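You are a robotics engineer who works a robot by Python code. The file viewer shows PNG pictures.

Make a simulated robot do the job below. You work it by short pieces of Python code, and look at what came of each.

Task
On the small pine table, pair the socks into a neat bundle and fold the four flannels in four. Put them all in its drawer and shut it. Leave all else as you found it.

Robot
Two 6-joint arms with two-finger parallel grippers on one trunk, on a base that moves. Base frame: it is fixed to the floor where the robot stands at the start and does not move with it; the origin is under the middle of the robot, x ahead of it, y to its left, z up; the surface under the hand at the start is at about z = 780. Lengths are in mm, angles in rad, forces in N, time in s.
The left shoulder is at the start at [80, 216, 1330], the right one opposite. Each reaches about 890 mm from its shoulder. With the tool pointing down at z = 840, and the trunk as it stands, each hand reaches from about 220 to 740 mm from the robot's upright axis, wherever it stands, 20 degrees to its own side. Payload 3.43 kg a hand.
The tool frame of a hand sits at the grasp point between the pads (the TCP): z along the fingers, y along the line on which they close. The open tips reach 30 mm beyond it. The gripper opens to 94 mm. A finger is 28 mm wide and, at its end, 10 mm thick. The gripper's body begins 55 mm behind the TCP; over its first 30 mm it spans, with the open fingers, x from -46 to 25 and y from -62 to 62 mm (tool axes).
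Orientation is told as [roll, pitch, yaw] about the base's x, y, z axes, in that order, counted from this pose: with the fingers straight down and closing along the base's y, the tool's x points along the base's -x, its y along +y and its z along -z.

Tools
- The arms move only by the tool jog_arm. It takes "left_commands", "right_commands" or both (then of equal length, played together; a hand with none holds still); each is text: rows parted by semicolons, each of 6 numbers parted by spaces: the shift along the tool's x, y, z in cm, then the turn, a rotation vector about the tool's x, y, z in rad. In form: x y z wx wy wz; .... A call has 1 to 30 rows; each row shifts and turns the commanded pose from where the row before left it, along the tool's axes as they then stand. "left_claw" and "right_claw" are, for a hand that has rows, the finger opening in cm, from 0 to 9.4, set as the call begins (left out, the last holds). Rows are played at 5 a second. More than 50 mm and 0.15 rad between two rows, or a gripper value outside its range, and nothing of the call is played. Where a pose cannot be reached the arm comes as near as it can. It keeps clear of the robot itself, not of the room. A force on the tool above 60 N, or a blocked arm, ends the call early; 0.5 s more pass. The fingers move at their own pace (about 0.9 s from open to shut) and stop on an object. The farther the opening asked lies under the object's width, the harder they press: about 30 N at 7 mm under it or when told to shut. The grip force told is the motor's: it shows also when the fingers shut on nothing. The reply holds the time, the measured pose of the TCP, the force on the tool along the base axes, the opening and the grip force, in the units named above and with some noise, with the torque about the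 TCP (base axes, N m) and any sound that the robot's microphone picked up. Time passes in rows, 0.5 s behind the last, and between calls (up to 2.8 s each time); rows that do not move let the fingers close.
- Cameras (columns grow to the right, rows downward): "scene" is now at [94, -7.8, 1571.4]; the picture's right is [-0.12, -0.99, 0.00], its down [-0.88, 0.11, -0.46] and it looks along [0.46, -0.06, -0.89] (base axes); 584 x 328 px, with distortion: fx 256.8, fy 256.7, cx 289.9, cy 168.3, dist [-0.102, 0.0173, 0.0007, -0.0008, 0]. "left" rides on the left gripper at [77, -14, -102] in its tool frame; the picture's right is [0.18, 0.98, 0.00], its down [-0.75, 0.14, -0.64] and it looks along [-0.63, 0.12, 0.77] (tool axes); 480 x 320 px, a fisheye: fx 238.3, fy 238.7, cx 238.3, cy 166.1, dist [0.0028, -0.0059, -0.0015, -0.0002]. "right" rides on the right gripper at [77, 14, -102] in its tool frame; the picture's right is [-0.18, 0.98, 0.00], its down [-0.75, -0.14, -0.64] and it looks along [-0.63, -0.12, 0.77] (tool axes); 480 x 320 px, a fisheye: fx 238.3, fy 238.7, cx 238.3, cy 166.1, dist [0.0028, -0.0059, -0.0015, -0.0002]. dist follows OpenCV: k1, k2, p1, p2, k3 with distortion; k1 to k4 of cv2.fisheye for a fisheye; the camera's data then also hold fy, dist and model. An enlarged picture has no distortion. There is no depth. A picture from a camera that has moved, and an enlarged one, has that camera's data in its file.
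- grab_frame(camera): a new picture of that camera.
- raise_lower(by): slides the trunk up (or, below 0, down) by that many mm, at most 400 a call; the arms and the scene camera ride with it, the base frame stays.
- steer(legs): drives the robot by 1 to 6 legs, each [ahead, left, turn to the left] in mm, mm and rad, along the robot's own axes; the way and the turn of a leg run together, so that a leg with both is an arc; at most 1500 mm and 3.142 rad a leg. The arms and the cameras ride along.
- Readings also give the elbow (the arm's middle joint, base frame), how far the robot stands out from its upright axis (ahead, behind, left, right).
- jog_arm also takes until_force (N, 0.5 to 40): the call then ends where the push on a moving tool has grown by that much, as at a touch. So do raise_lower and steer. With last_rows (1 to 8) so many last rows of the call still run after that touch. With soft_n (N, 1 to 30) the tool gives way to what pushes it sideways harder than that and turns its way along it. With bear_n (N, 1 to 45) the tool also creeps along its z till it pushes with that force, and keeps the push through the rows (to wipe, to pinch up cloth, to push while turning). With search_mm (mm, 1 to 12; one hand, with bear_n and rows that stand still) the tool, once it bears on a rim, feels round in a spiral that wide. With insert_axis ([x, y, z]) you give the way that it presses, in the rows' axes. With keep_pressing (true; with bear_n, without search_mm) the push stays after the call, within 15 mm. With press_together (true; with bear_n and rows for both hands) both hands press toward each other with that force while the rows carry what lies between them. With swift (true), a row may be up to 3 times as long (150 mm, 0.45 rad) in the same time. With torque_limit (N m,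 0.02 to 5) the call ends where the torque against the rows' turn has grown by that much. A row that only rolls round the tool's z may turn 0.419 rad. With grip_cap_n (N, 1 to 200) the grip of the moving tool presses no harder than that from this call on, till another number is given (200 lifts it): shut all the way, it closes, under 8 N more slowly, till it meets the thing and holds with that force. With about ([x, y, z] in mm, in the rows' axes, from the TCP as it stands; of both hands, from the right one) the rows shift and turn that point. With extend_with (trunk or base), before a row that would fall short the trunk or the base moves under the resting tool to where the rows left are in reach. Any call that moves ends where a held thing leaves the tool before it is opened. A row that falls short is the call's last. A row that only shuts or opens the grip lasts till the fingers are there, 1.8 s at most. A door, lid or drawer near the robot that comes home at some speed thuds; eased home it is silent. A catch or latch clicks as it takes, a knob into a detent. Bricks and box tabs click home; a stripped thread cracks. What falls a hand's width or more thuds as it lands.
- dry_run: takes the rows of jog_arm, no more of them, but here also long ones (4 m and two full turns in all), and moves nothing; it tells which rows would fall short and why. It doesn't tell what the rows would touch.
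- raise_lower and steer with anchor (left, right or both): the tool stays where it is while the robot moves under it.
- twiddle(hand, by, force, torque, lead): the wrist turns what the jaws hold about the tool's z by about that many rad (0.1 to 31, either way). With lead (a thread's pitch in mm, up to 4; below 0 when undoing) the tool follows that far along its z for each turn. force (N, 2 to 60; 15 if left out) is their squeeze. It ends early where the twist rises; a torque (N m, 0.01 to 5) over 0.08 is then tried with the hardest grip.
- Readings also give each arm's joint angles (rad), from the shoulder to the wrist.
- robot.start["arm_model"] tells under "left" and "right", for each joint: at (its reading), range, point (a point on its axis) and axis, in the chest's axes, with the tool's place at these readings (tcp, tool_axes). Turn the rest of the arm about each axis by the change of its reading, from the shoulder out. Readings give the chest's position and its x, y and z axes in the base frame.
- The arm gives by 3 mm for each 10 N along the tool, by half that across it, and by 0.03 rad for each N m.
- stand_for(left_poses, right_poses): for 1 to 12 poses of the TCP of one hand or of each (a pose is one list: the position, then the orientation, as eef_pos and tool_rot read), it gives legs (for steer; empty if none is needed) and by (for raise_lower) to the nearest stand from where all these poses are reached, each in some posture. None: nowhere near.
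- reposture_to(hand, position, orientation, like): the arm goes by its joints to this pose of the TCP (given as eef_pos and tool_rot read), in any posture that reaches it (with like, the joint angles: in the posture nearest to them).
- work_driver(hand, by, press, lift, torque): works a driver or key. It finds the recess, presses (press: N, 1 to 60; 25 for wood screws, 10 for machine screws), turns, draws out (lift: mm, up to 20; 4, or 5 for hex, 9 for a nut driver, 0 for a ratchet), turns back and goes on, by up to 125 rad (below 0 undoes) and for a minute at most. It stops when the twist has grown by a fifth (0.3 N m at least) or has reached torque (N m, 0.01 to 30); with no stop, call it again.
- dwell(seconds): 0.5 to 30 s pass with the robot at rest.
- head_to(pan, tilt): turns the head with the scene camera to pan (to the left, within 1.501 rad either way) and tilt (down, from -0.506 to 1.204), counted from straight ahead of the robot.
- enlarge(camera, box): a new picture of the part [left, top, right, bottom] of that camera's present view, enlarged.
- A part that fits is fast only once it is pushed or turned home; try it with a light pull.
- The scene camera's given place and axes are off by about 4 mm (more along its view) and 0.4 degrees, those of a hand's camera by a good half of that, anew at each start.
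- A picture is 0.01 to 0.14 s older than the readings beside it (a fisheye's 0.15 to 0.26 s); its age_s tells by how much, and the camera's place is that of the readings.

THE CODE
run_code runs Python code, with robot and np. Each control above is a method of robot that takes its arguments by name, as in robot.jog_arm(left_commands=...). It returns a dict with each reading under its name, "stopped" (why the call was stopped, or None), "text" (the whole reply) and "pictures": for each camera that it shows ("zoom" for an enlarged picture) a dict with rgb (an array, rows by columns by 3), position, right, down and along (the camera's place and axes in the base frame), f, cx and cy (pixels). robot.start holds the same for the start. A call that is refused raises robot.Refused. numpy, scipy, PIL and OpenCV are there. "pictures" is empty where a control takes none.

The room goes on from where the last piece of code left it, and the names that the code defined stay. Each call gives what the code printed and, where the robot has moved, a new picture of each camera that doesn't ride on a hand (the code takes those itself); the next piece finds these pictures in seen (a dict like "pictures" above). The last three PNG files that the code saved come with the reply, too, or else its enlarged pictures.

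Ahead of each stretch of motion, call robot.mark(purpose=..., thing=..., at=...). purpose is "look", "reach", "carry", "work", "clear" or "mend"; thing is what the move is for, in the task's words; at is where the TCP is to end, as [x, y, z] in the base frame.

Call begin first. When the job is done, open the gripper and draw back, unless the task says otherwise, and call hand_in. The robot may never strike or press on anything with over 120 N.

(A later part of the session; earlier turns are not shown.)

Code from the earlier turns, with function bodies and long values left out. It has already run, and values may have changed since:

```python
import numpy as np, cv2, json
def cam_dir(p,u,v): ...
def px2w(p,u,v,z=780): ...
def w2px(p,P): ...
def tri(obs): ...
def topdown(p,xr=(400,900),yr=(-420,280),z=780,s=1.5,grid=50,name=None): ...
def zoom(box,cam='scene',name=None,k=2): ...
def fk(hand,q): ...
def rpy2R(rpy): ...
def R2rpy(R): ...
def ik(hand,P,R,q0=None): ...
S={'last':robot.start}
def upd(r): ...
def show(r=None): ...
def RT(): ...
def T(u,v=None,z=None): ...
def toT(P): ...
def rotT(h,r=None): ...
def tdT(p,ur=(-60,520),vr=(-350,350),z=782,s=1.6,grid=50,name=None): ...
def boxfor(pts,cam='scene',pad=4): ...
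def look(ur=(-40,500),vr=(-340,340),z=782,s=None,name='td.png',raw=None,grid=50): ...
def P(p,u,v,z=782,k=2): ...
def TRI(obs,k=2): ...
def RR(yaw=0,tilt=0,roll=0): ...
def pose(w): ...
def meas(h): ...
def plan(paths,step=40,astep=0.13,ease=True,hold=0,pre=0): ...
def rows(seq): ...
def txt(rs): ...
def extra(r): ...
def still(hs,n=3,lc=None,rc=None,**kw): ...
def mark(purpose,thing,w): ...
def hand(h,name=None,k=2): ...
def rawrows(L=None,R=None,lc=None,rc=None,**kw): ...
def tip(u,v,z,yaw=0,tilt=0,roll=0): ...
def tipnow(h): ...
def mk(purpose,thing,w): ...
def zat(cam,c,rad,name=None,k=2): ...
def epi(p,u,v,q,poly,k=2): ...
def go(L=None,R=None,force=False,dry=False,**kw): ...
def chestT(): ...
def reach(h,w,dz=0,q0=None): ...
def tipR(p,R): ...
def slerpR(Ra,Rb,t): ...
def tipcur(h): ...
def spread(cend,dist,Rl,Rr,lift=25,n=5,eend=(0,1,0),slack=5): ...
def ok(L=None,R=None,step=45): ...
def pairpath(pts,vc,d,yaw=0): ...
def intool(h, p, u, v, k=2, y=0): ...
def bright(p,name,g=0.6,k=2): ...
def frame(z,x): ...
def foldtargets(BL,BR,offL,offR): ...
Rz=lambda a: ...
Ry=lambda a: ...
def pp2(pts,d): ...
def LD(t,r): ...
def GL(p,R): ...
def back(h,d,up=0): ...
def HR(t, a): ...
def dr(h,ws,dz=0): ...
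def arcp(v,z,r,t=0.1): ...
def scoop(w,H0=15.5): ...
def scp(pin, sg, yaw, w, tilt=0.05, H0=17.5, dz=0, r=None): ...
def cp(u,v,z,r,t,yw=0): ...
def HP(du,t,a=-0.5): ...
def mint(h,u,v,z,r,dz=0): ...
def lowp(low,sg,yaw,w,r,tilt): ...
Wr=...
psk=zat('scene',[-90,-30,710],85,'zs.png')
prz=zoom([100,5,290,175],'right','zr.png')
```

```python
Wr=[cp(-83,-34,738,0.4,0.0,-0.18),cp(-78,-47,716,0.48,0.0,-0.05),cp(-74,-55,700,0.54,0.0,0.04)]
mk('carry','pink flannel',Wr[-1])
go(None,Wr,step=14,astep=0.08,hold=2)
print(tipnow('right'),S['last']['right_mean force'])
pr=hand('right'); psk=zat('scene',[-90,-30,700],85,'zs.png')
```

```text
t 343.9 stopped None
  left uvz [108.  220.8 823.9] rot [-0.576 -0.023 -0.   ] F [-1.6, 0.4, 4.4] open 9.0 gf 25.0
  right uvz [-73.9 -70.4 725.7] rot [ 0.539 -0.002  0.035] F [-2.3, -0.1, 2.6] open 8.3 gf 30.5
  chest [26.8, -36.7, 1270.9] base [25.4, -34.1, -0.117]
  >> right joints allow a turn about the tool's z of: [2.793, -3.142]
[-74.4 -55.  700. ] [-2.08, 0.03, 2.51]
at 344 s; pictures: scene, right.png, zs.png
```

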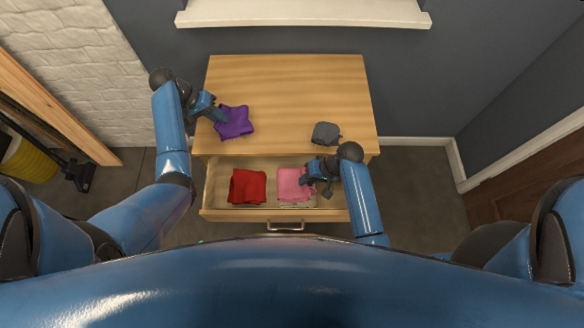

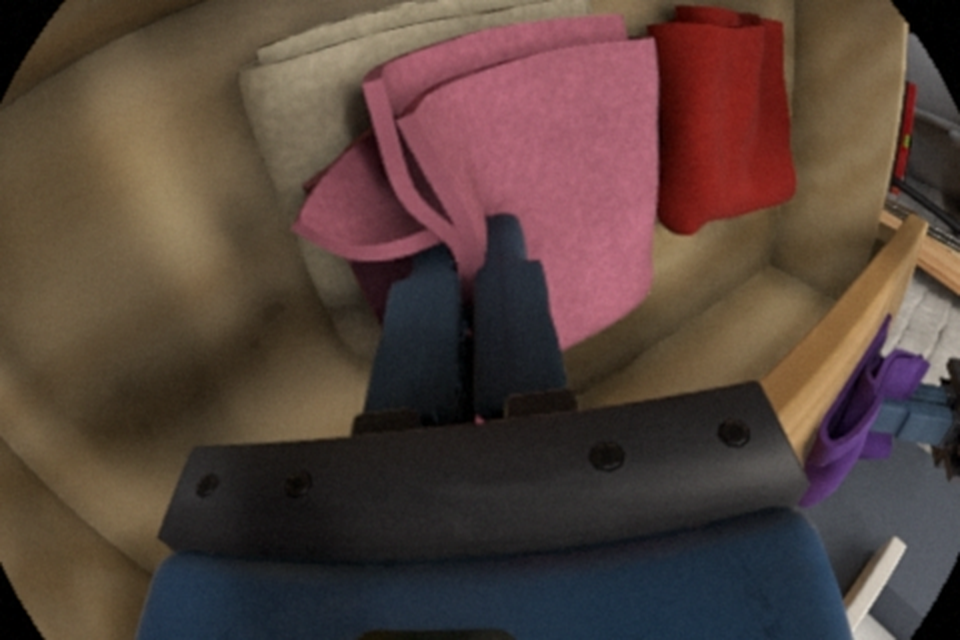

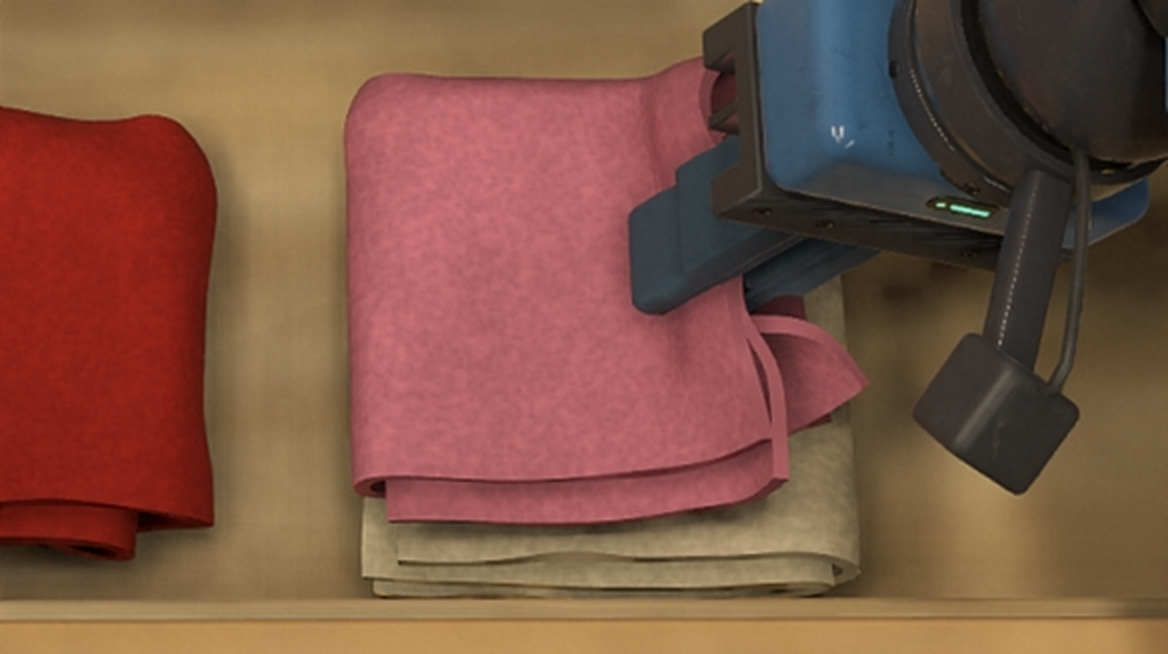

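```python
pinD=np.array([-74.3,-51.5,702.])
mk('clear','pink flannel',scp(pinD,1,0.04,50,r=0.2,dz=60))
go(None,[scp(pinD,1,0.04,26,tilt=0,r=0.4)],rc=26,step=20,astep=0.145,quiet=True)
go(None,[scp(pinD+[0,0,1],1,0.04,54,tilt=0,r=0.2)],rc=54,step=20,astep=0.145)
pa=hand('right','a.png')
go(None,[scp(pinD+[0,-3,0],1,0.04,54,tilt=0,r=0.2,dz=25),scp(pinD+[-8,-25,0],1,0.04,54,tilt=0.02,r=0.2,dz=70)],step=28)
pr=hand('right'); psk=zat('scene',[-90,-30,700],85,'zs.png')
```

```text
t 346.4 stopped None
  left uvz [108.  220.8 823.8] rot [-0.576 -0.023 -0.   ] F [-1.6, 0.4, 4.5] open 9.0 gf 25.3
  right uvz [-73.  -83.7 727.1] rot [ 0.197 -0.002  0.04 ] F [-1.3, 0.1, 2.2] open 54.4 gf 0.0
  chest [27.0, -36.7, 1270.9] base [25.4, -34.1, -0.117]
  >> right joints allow a turn about the tool's z of: [2.618, -3.316]
t 347.7 stopped None
  left uvz [108.  220.8 823.8] rot [-0.576 -0.023 -0.   ] F [-1.3, 0.4, 4.3] open 9.0 gf 24.8
  right uvz [ -82.1 -108.3  795.9] rot [ 0.199 -0.021  0.04 ] F [-0.3, 0.2, 0.9] open 54.4 gf 0.1
  chest [26.9, -36.7, 1270.9] base [25.4, -34.1, -0.117]
  >> right joints allow a turn about the tool's z of: [2.618, -3.142]
at 348 s; pictures: scene, a.png, right.png, zs.png
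```

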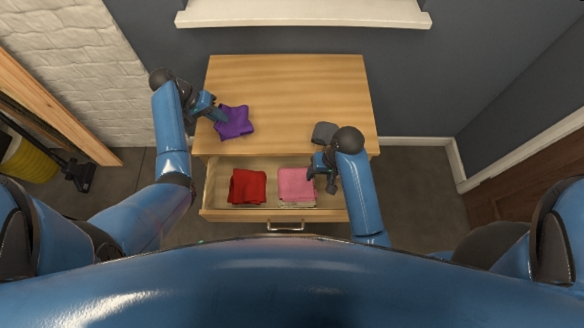

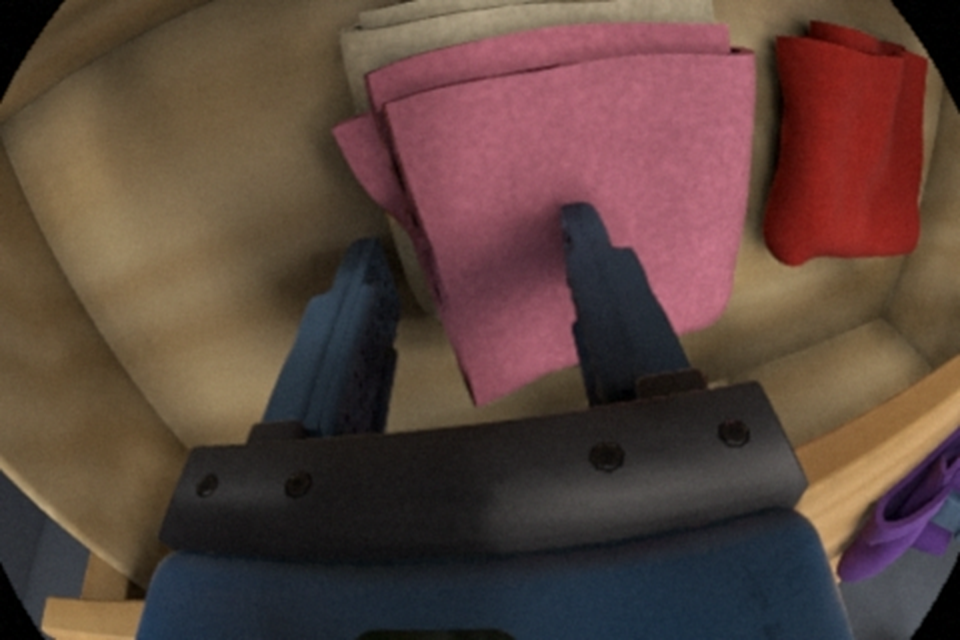

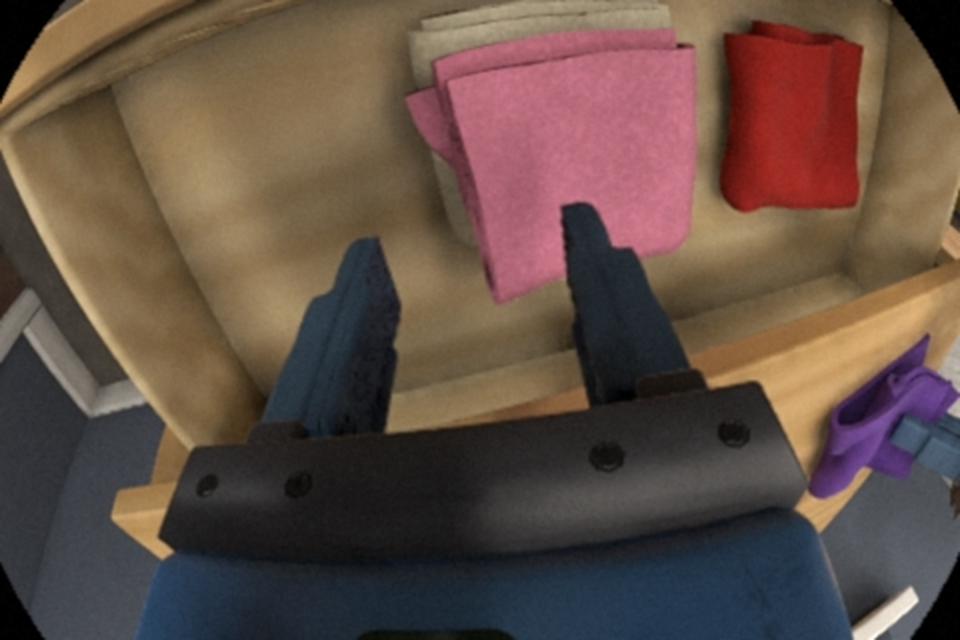

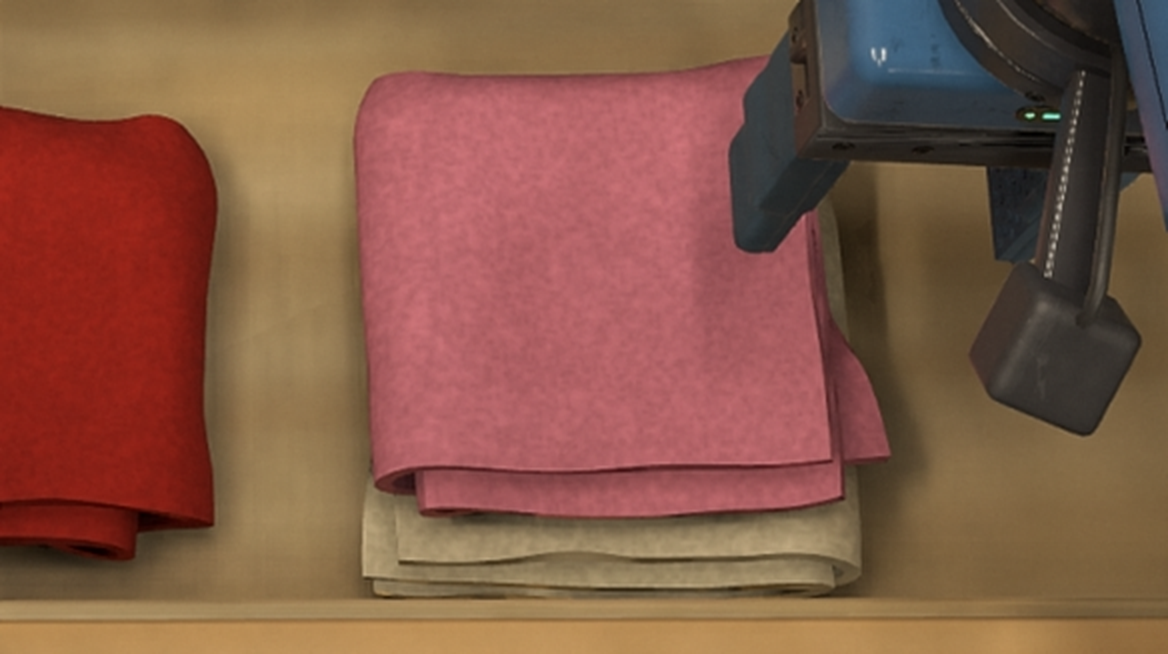

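```python
ps=zat('scene',[100,170,800],85,'zs.png'); bright(ps,'zs.png',0.6); pl=hand('left'); plz=zoom([130,5,320,195],'left','zl.png'); bright(plz,'zl.png',0.55); prz=zoom([390,150,480,260],'right','zr.png'); bright(prz,'zr.png',0.6)
```

```text
at 348 s; pictures: left.png, zl.png, zr.png
```

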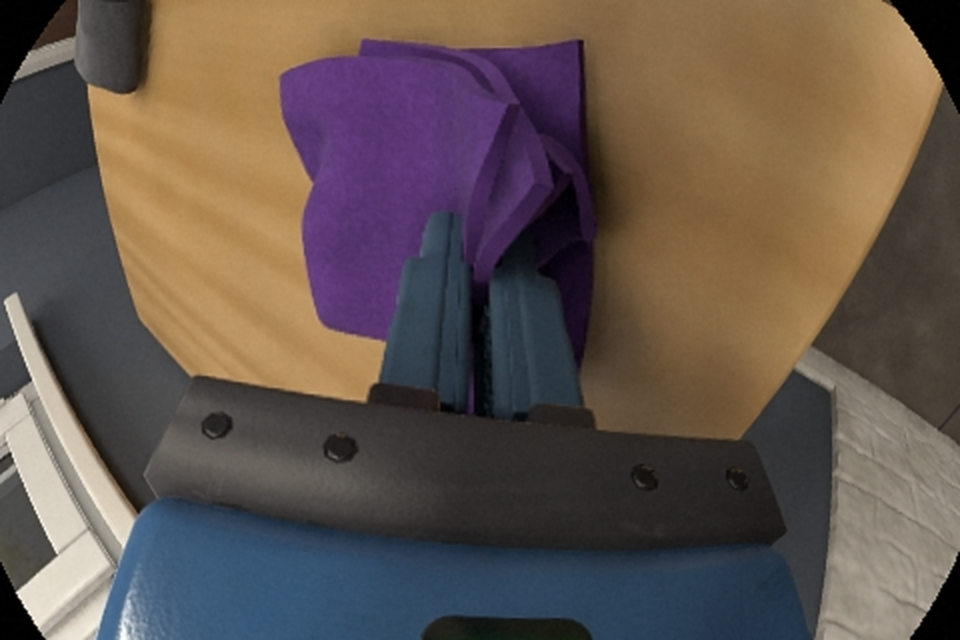

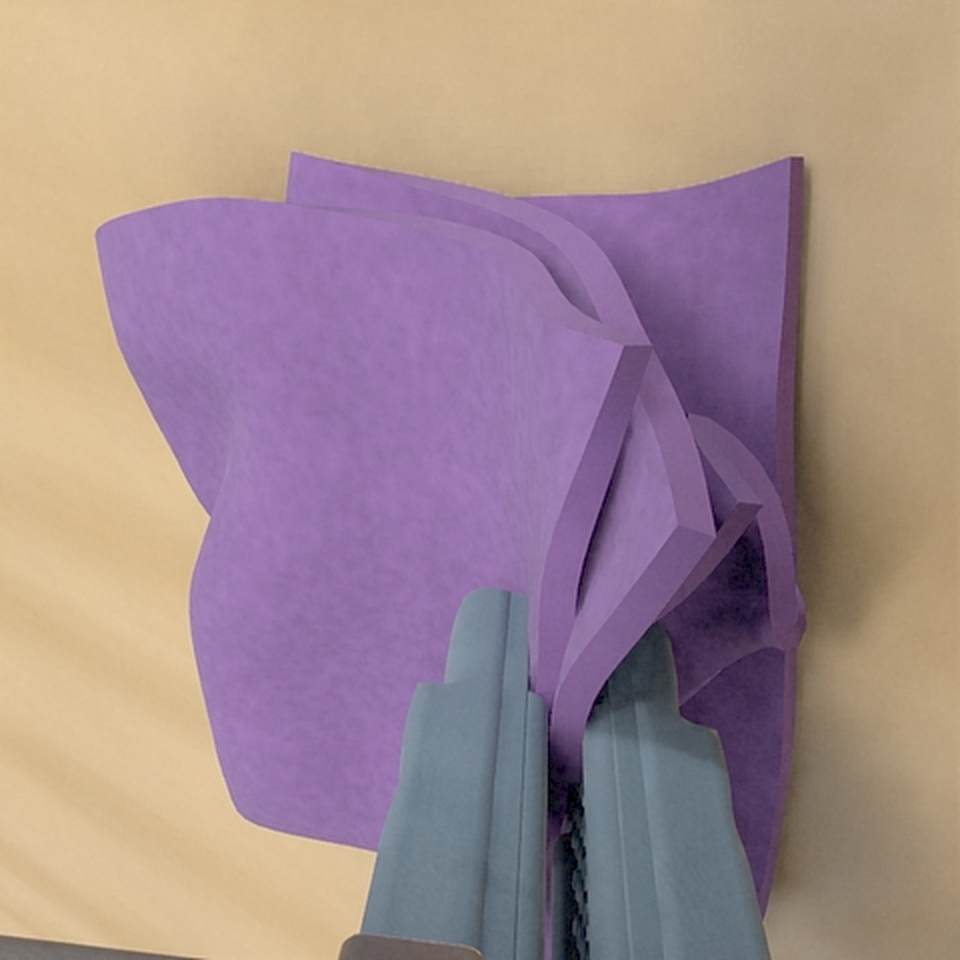

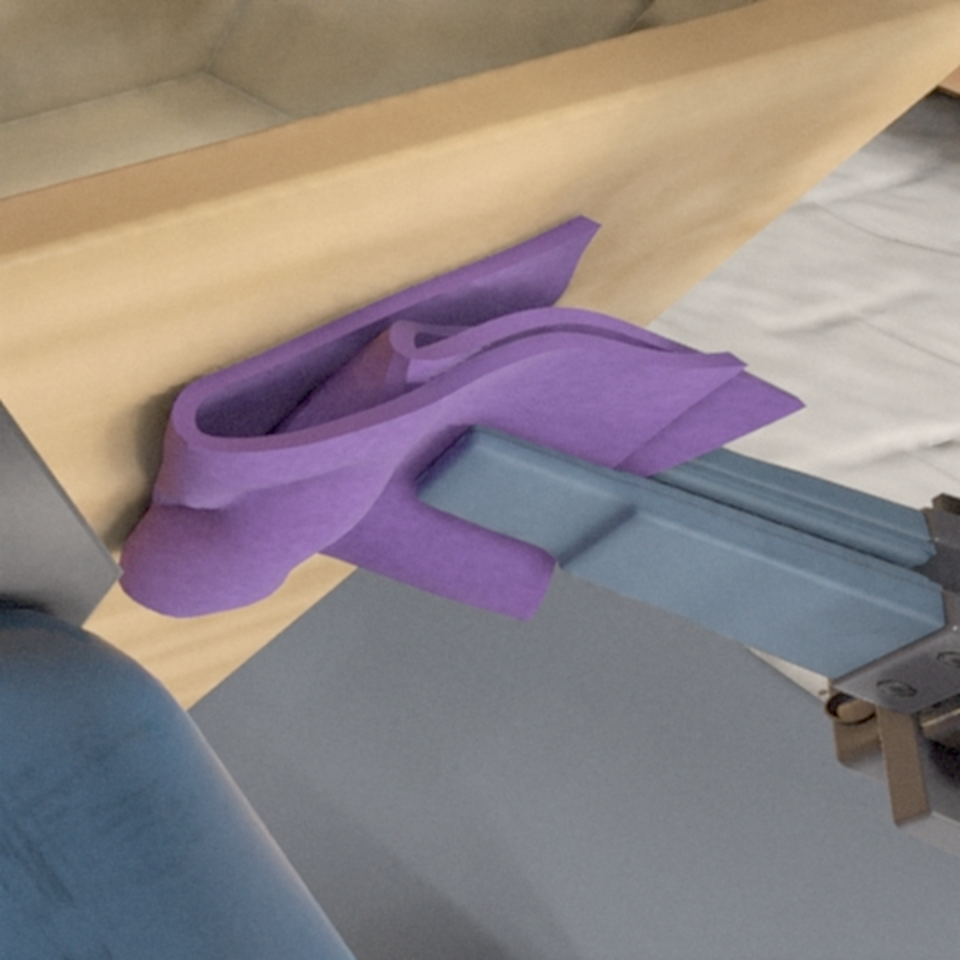

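```python
Wl=[cp(107,197,832,-0.52,0.05),cp(103,182,872,-0.43,0.2),cp(88,174,908,-0.38,0.38),cp(20,168,910,-0.37,0.5)]
Wr=[cp(-72,-110,815,0.15,0.15),cp(-35,-125,855,0.08,0.33),cp(10,-132,868,0.03,0.36),cp(45,-135,866,0.0,0.33)]
print(dr('left',Wl),dr('right',Wr))
```

```text
every row is in reach every row is in reach
at 348 s; pictures: scene
```

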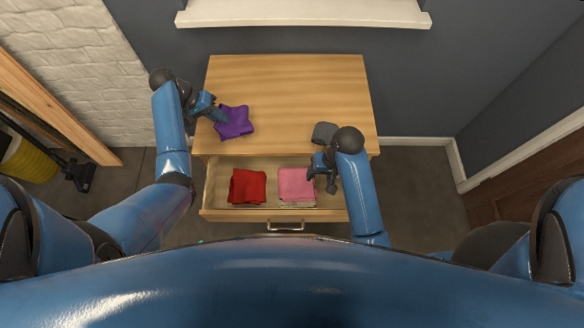

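```python
Wl=[cp(107,197,832,-0.52,0.05),cp(103,182,872,-0.43,0.2),cp(88,174,908,-0.38,0.38),cp(10,160,910,-0.37,0.5),cp(-72,130,888,-0.33,0.44,0.05),cp(-100,108,852,-0.27,0.28,0.12),cp(-90,100,818,-0.22,0.15,0.2)]
print(dr('left',Wl))
mk('carry','purple flannel',cp(-82,145,700,-0.48,0))
go(Wl,None,step=28,hold=1)
pl=hand('left'); pr=hand('right'); ps=zat('scene',[-85,110,740],90,'zs.png'); bright(ps,'zs.png',0.6)
```

```text
every row is in reach
t 351.3 stopped None
  left uvz [-96.2 107.1 847.3] rot [-0.222 -0.154  0.197] F [-1.9, 1.0, 1.5] open 9.0 gf 24.9
  right uvz [ -81.9 -108.2  795.9] rot [ 0.199 -0.021  0.04 ] F [-0.9, -0.2, 1.4] open 54.4 gf 0.1
  chest [27.0, -36.3, 1270.9] base [25.4, -34.1, -0.117]
  >> left joints allow a turn about the tool's z of: [3.491, -2.443]
at 351 s; pictures: scene, left.png, right.png, zs.png
```

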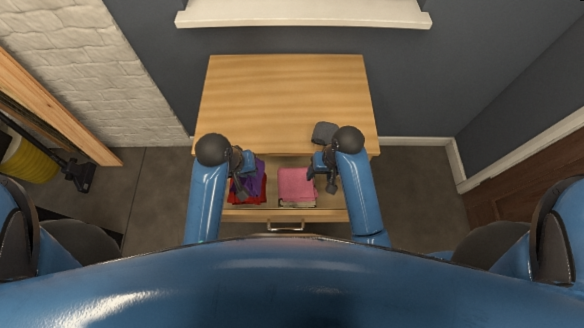

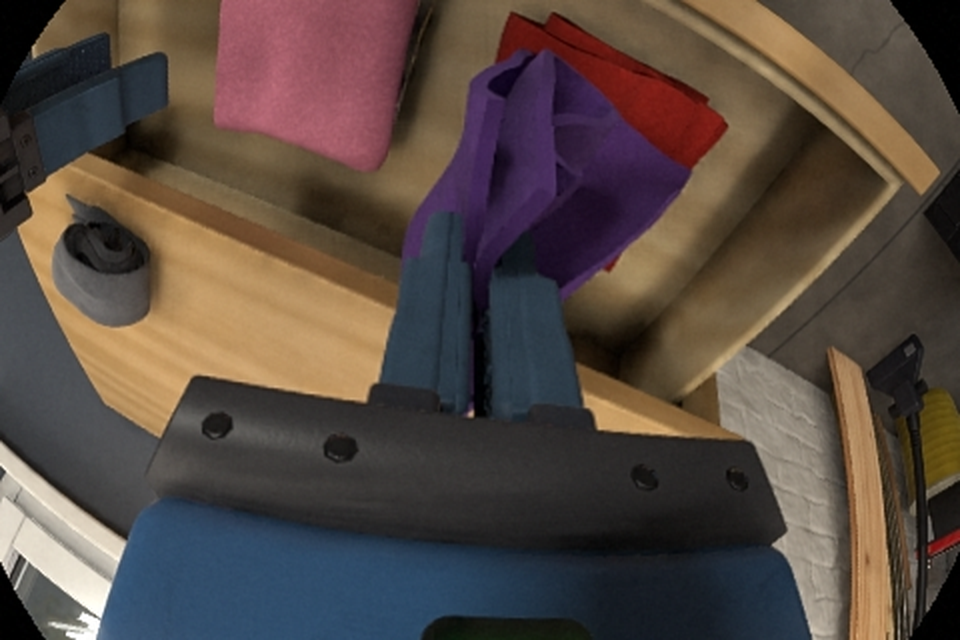

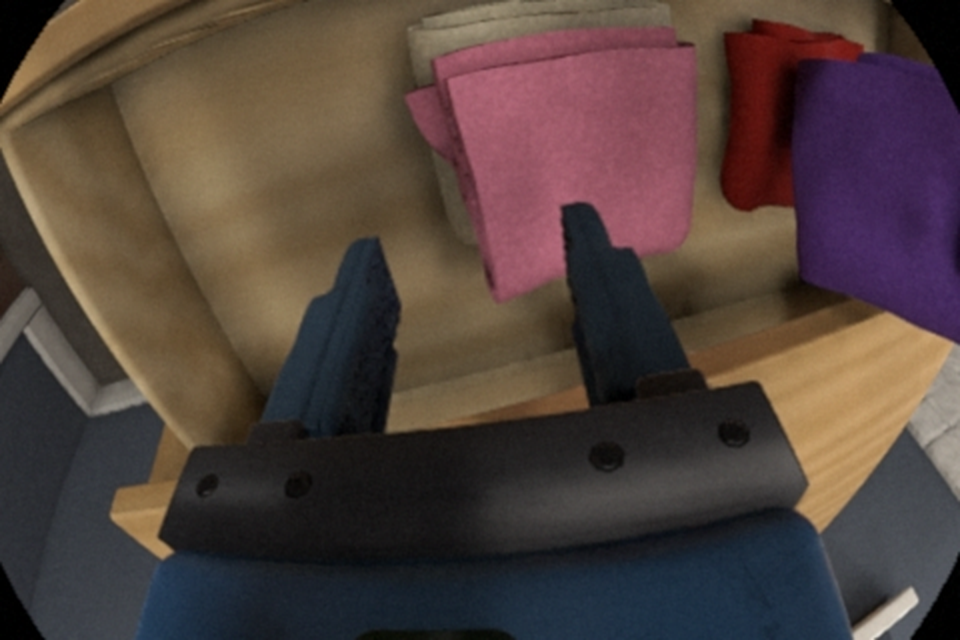

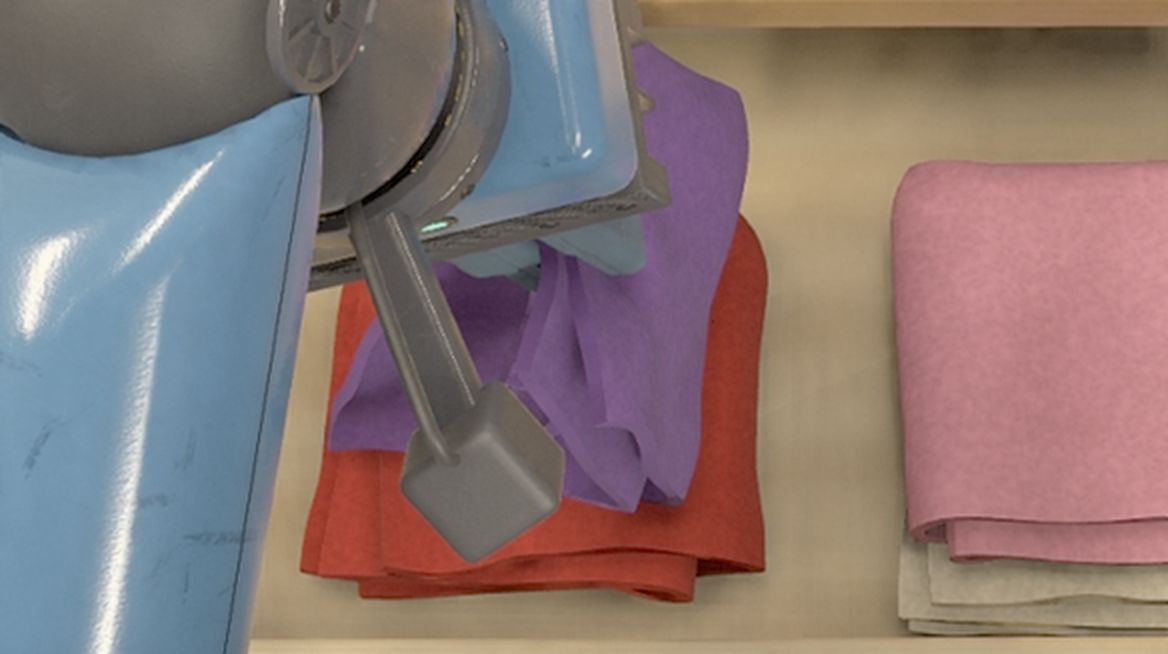

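```python
print('outer spine near',TRI([(ps,680,503),(pl,530,50),(pr,800,62)]))
print('inner spine near',TRI([(ps,636,512),(pl,548,52)]),TRI([(ps,636,512),(pr,862,55)]))
print('far spine',TRI([(ps,742,95),(pr,802,278)]))
print('L1 corner',TRI([(ps,330,447),(pl,692,170)]))
print('pink top far-right',TRI([(pl,216,124),(pr,499,302)]),'pink far spine',TRI([(pl,372,168),(pr,675,250)]))
plz=zoom([190,5,360,175],'left','zl.png'); bright(plz,'zl.png',0.5)
```

```text
outer spine near (array([-127.2,   86.3,  711. ]), [2.5, 2.8, 0.6])
inner spine near (array([-142.9,   93.8,  756.7]), [0.9, 0.9]) (array([-139.4,   94.8,  746.1]), [0.7, 0.7])
far spine (array([-19.1,  71.1, 751.7]), [0.5, 0.5])
L1 corner (array([-104.8,  191. ,  691.6]), [2.9, 2.9])
pink top far-right (array([-17.8, -89.1, 709.7]), [1.0, 1.0]) pink far spine (array([-14.3,  21.8, 691.6]), [2.5, 2.5])
at 351 s; pictures: zl.png
```

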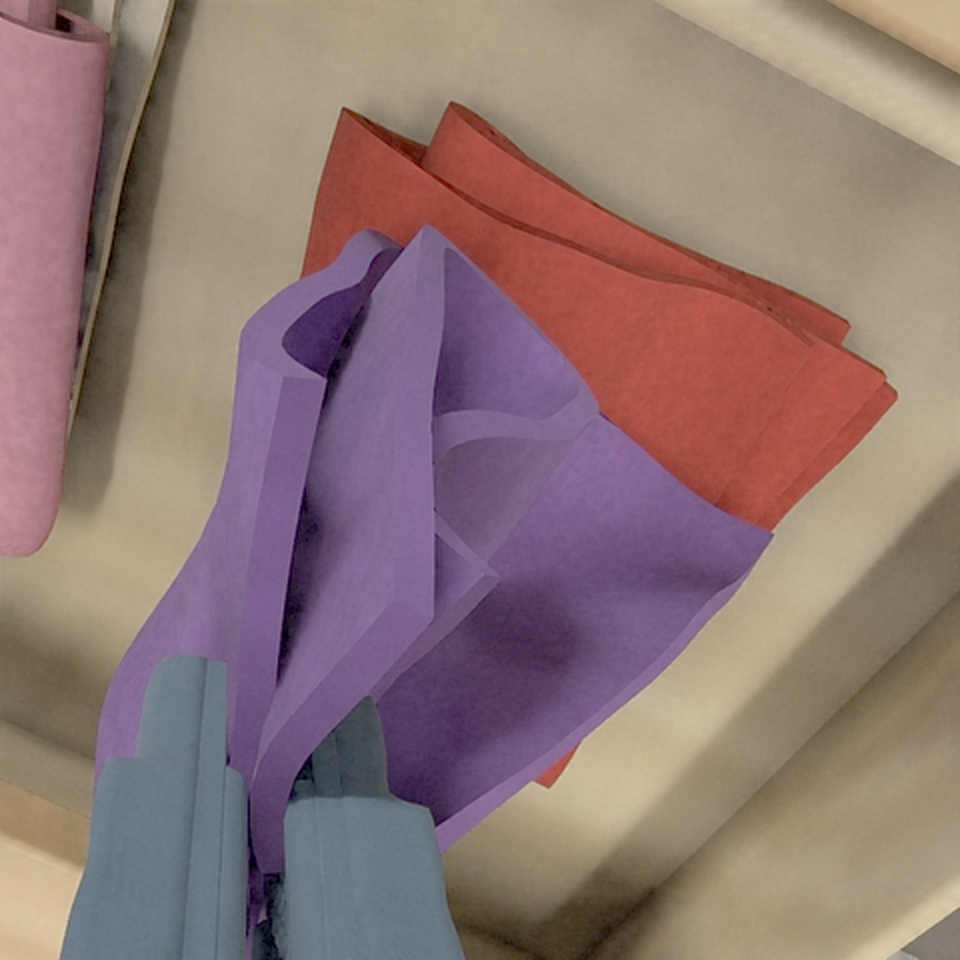

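```python
Wl=[cp(-88,92,810,-0.27,0.13,0.29),cp(-87,85,792,-0.33,0.06,0.36),cp(-86,88,776,-0.35,0.02,0.36),cp(-85,104,758,-0.38,0,0.28)]
go(Wl,None,step=14,astep=0.08,hold=1)
pl=hand('left'); ps=zat('scene',[-85,110,720],90,'zs.png'); bright(ps,'zs.png',0.6); plz=zoom([150,5,340,185],'left','zl.png'); bright(plz,'zl.png',0.5)
```

```text
t 353.4 stopped None
  left uvz [-87.7 116.7 785.4] rot [-0.379  0.002  0.286] F [-2.6, -0.3, 3.3] open 9.0 gf 24.3
  right uvz [ -81.6 -108.4  795.7] rot [ 0.199 -0.021  0.04 ] F [-0.9, -0.2, 1.4] open 54.4 gf 0.1
  chest [27.4, -36.6, 1270.8] base [25.4, -34.1, -0.117]
  >> left joints allow a turn about the tool's z of: [3.316, -2.443]
at 353 s; pictures: scene, left.png, zs.png, zl.png
```

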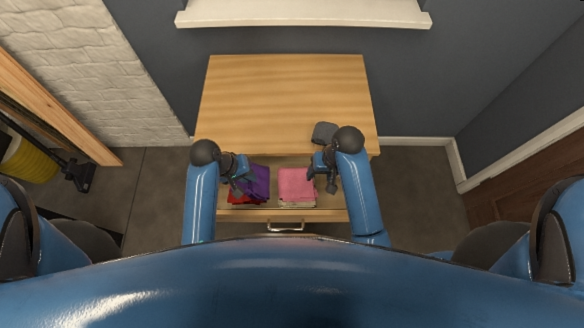

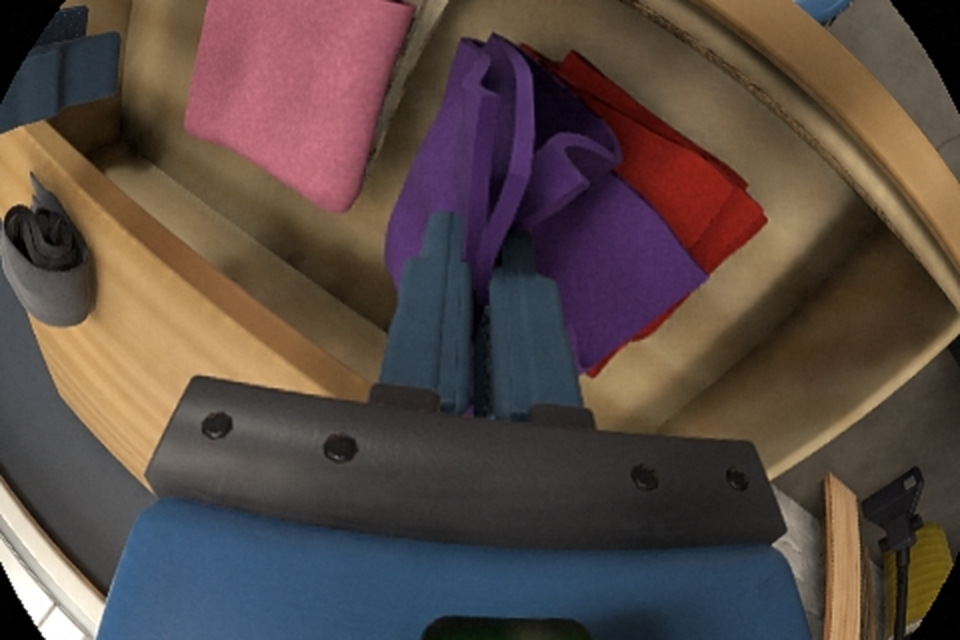

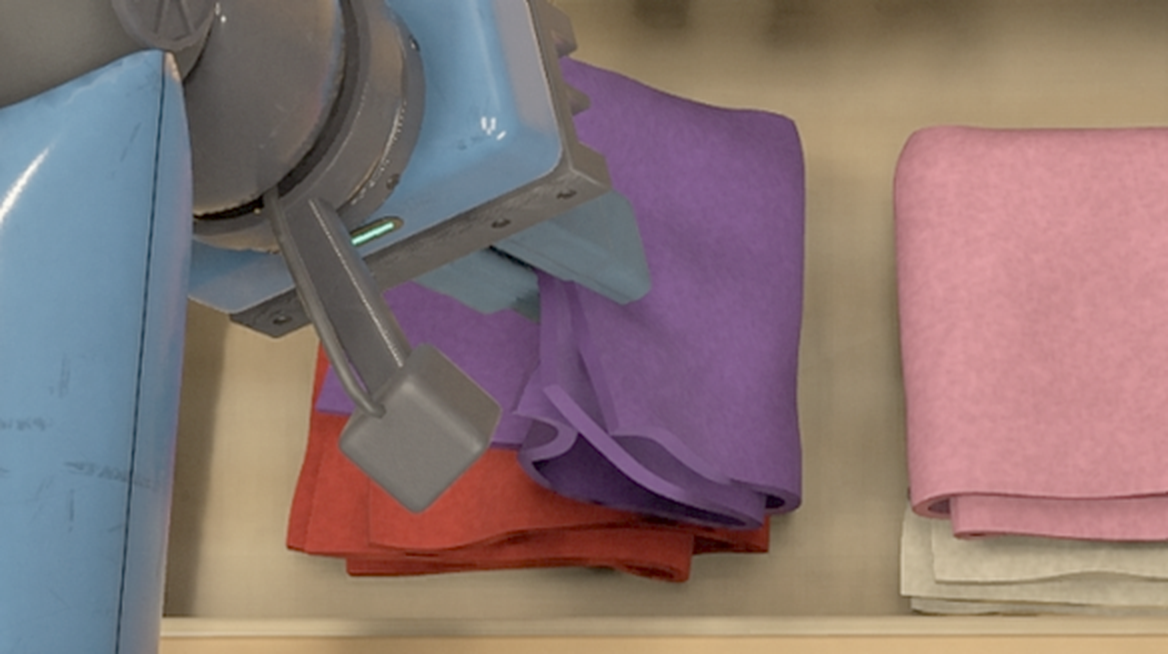

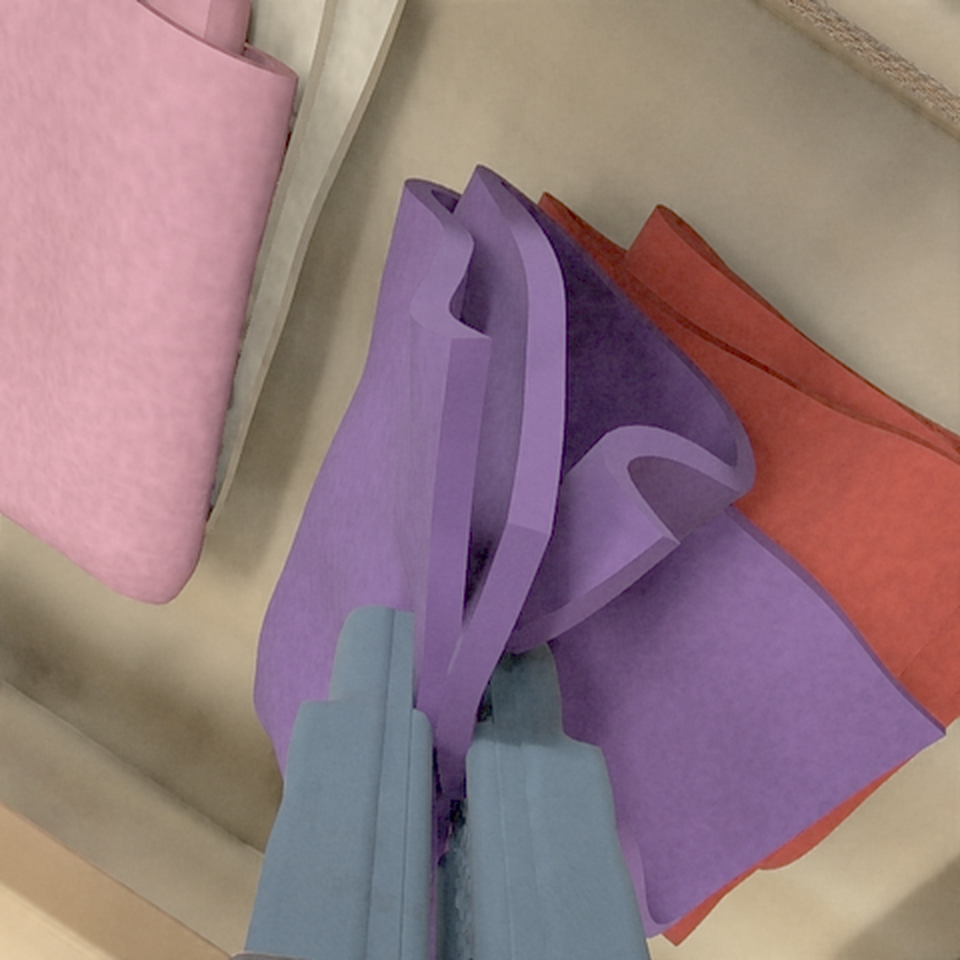

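```python
print('L1 corner',TRI([(ps,318,410),(pl,708,275)]),'outer spine',TRI([(ps,798,505),(pl,462,40)]),'inner',TRI([(ps,760,522),(pl,493,34)]))
Wl=[cp(-86,92,780,-0.35,0.04,0.33),cp(-90,92,815,-0.28,0.15,0.3),cp(-100,93,838,-0.24,0.24,0.33),cp(-113,94,830,-0.24,0.22,0.38),cp(-114,94,818,-0.25,0.18,0.38)]
print(dr('left',Wl))
mk('mend','purple flannel',Wl[-1])
go(Wl,None,step=16,astep=0.08,hold=1)
pl=hand('left'); ps=zat('scene',[-85,110,720],90,'zs.png'); bright(ps,'zs.png',0.6); pr=hand('right')
```

```text
L1 corner (array([-97.3, 194.1, 679.7]), [2.5, 2.5]) outer spine (array([-132.9,   54.3,  712.4]), [0.2, 0.2]) inner (array([-140. ,   64.5,  715.5]), [1.1, 1.1])
every row is in reach
t 355.6 stopped None
  left uvz [-121.4  100.4  846.6] rot [-0.25  -0.18   0.381] F [-1.5, 0.7, 1.4] open 9.0 gf 24.9
  right uvz [ -81.6 -108.4  795.8] rot [ 0.199 -0.021  0.04 ] F [-0.9, -0.3, 1.5] open 54.4 gf 0.0
  chest [27.4, -36.5, 1270.9] base [25.4, -34.1, -0.117]
  >> left joints allow a turn about the tool's z of: [3.665, -2.269]
at 356 s; pictures: scene, left.png, zs.png, right.png
```

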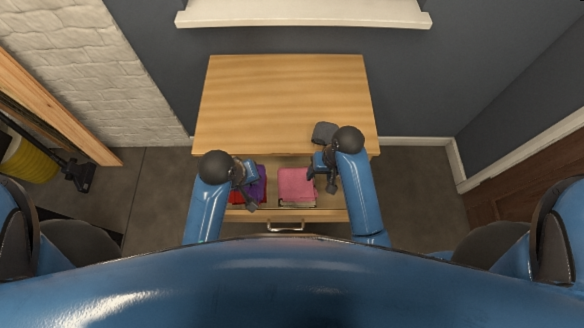

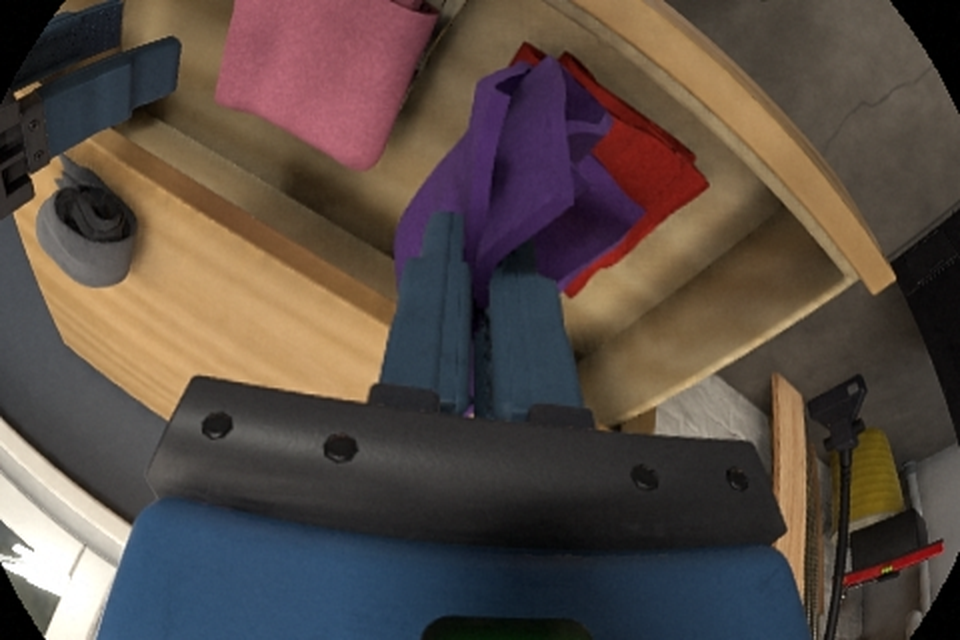

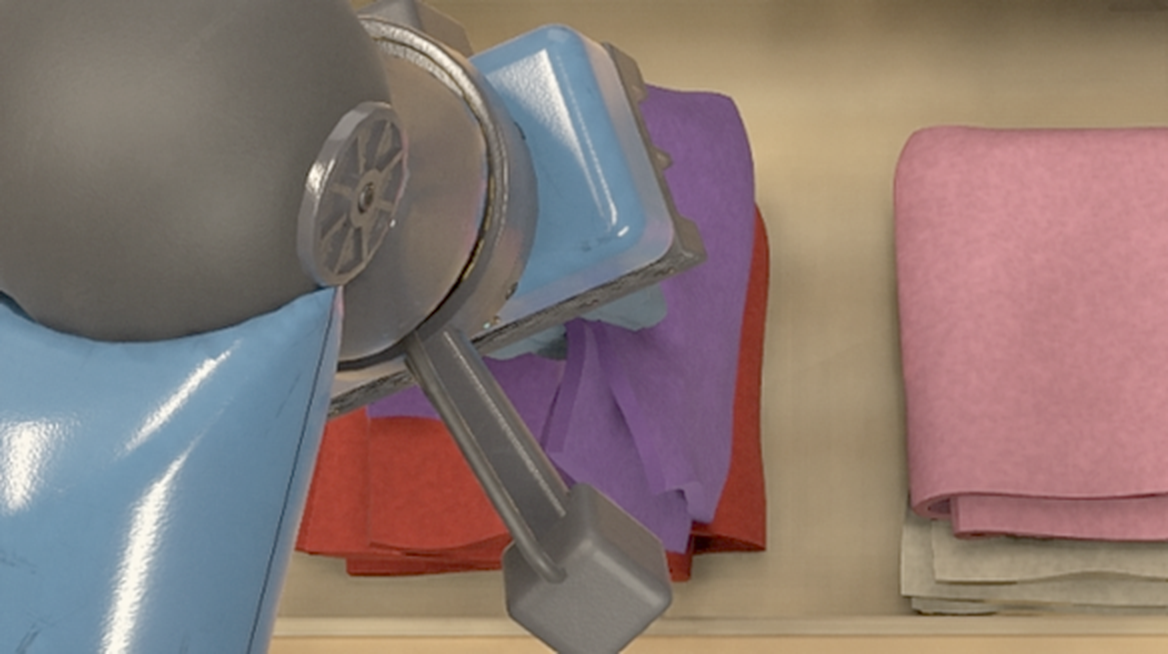

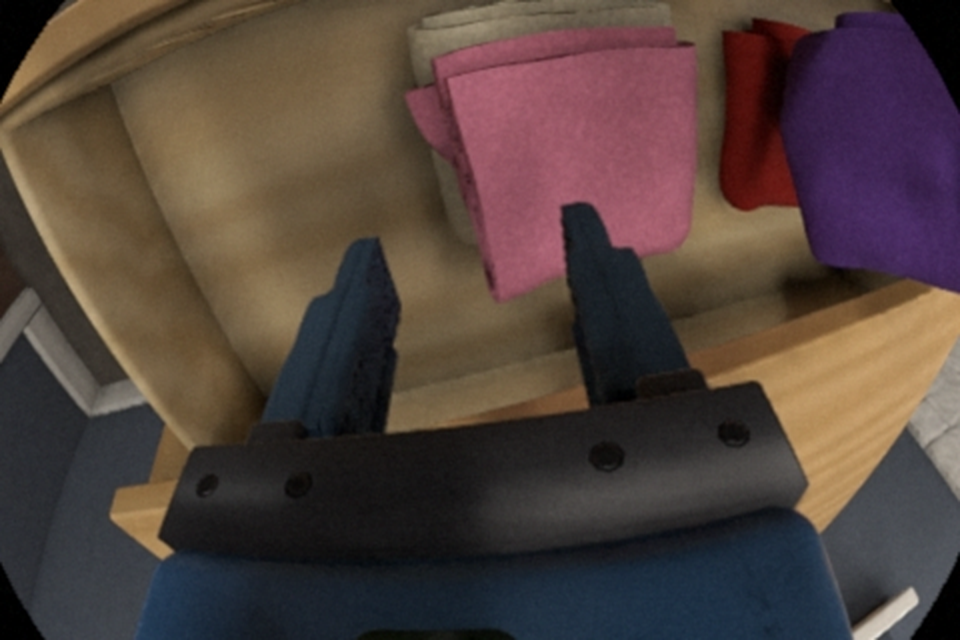

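```python
for u in (-110,-130,-150): print(u,[mint('left',u,92,z,-0.25) for z in (880,860,840,820)])
Wl=[cp(-108,96,845,-0.25,0.27,0.33),cp(-112,95,878,-0.25,0.42,0.3)]
print(dr('left',Wl))
go(Wl,None,step=18,astep=0.08,hold=2)
pl=hand('left'); ps=zat('scene',[-85,110,740],90,'zs.png'); bright(ps,'zs.png',0.6); pr=hand('right')
```

```text
-110 [np.float64(0.3), np.float64(0.25), np.float64(0.2), np.float64(0.1)]
-130 [None, np.float64(0.25), np.float64(0.2), np.float64(0.1)]
-150 [None, None, np.float64(0.15), np.float64(0.1)]
every row is in reach
t 357.4 stopped None
  left uvz [-123.3   99.9  902.5] rot [-0.25  -0.408  0.304] F [-2.9, 1.7, 2.2] open 9.0 gf 24.3
  right uvz [ -81.5 -108.3  795.7] rot [ 0.199 -0.021  0.04 ] F [-1.0, -0.1, 1.6] open 54.4 gf 0.1
  chest [27.6, -36.5, 1270.9] base [25.4, -34.1, -0.117]
  >> left joints allow a turn about the tool's z of: [3.491, -2.269]
at 359 s; pictures: scene, left.png, zs.png, right.png
```

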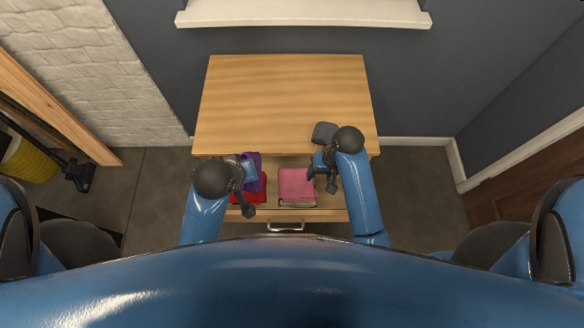

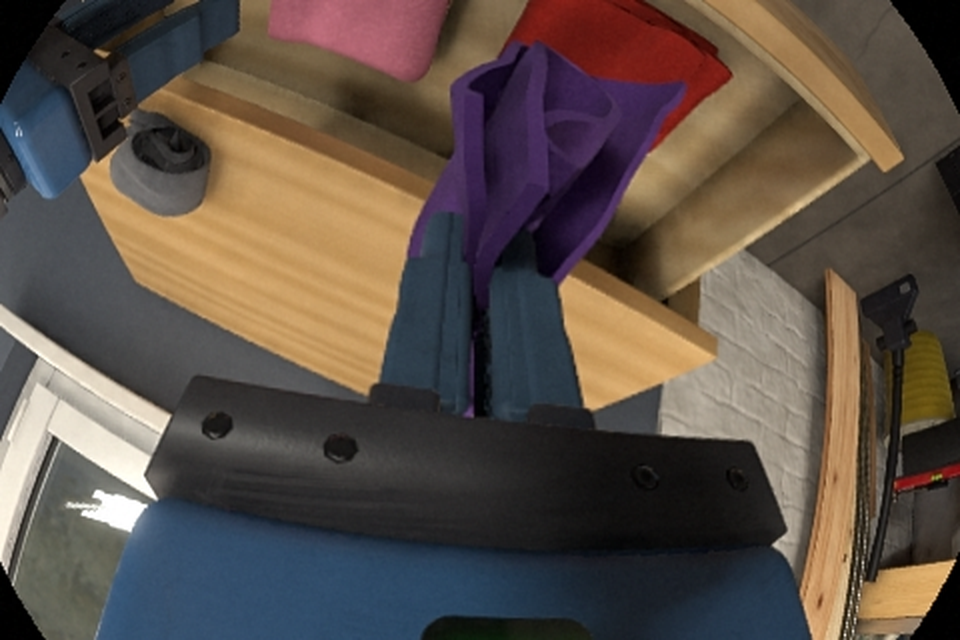

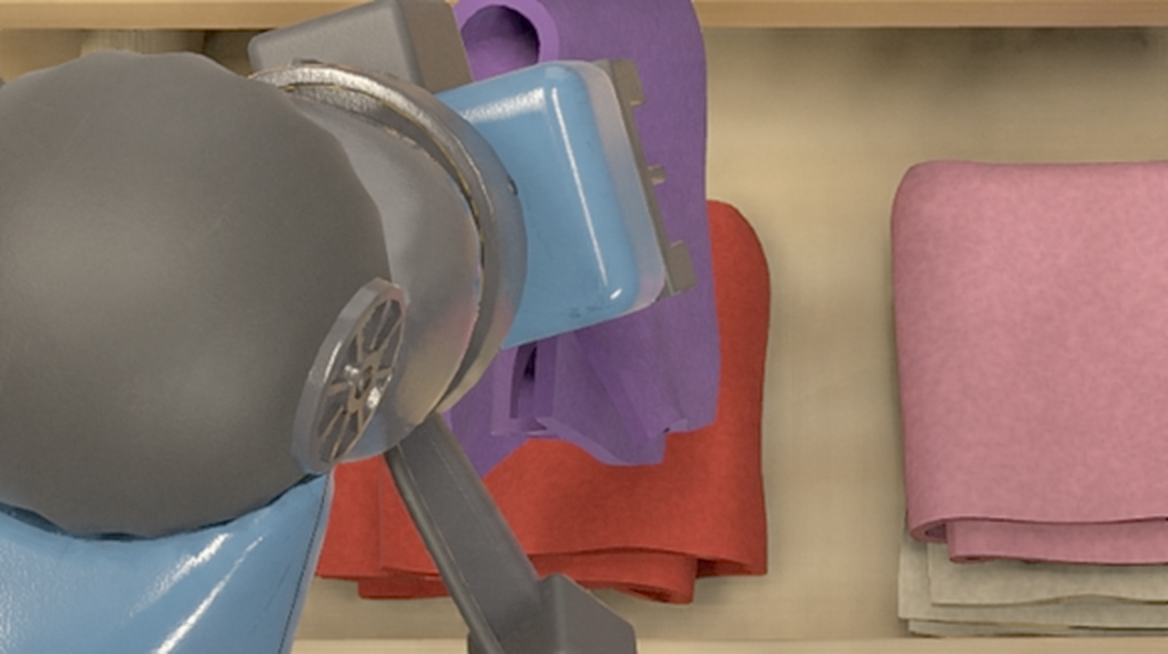

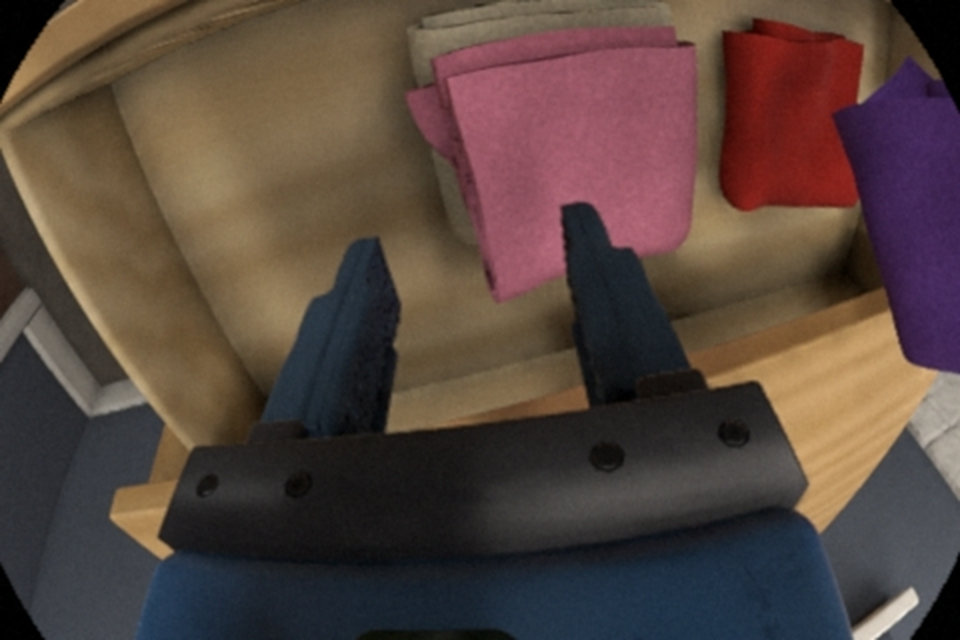

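```python
p_,R_=meas('left'); t_=p_+30*R_[:,2]
X,e=TRI([(pl,685,85),(pr,910,57)]); print('L1 corner',X,e,(R_.T@(X-t_)).round(0))
X2,e=TRI([(pl,518,43),(pr,836,115),(ps,715,425)]); print('outer spine near',X2,e,(R_.T@(X2-t_)).round(0))
print(TRI([(pl,540,43),(pr,930,85)]),TRI([(pl,540,43),(ps,662,460)]),t_)
for z in (730,750,770,790): print(z,P(pl,685,85,z),P(pr,910,57,z))
```

```text
L1 corner [-142.   156.2  740.2] [2.2, 2.2] [65. 94. 99.]
outer spine near [-111.9   75.4  746.7] [0.6, 2.9, 2.5] [ 59.  10. 117.]
(array([-140.9,   83.7,  792.3]), [1.3, 1.3]) (array([-135.7,   84.1,  779.8]), [0.2, 0.2]) [-110.07730775   96.2598514   875.81858756]
730 [-135.4  160.6  730. ] [-143.   171.6  730. ]
750 [-143.7  153.5  750. ] [-145.   137.1  750. ]
770 [-152.   146.5  770. ] [-147.   102.6  770. ]
790 [-160.2  139.5  790. ] [-149.    68.2  790. ]
at 359 s; pictures: none, as the robot has not moved
```

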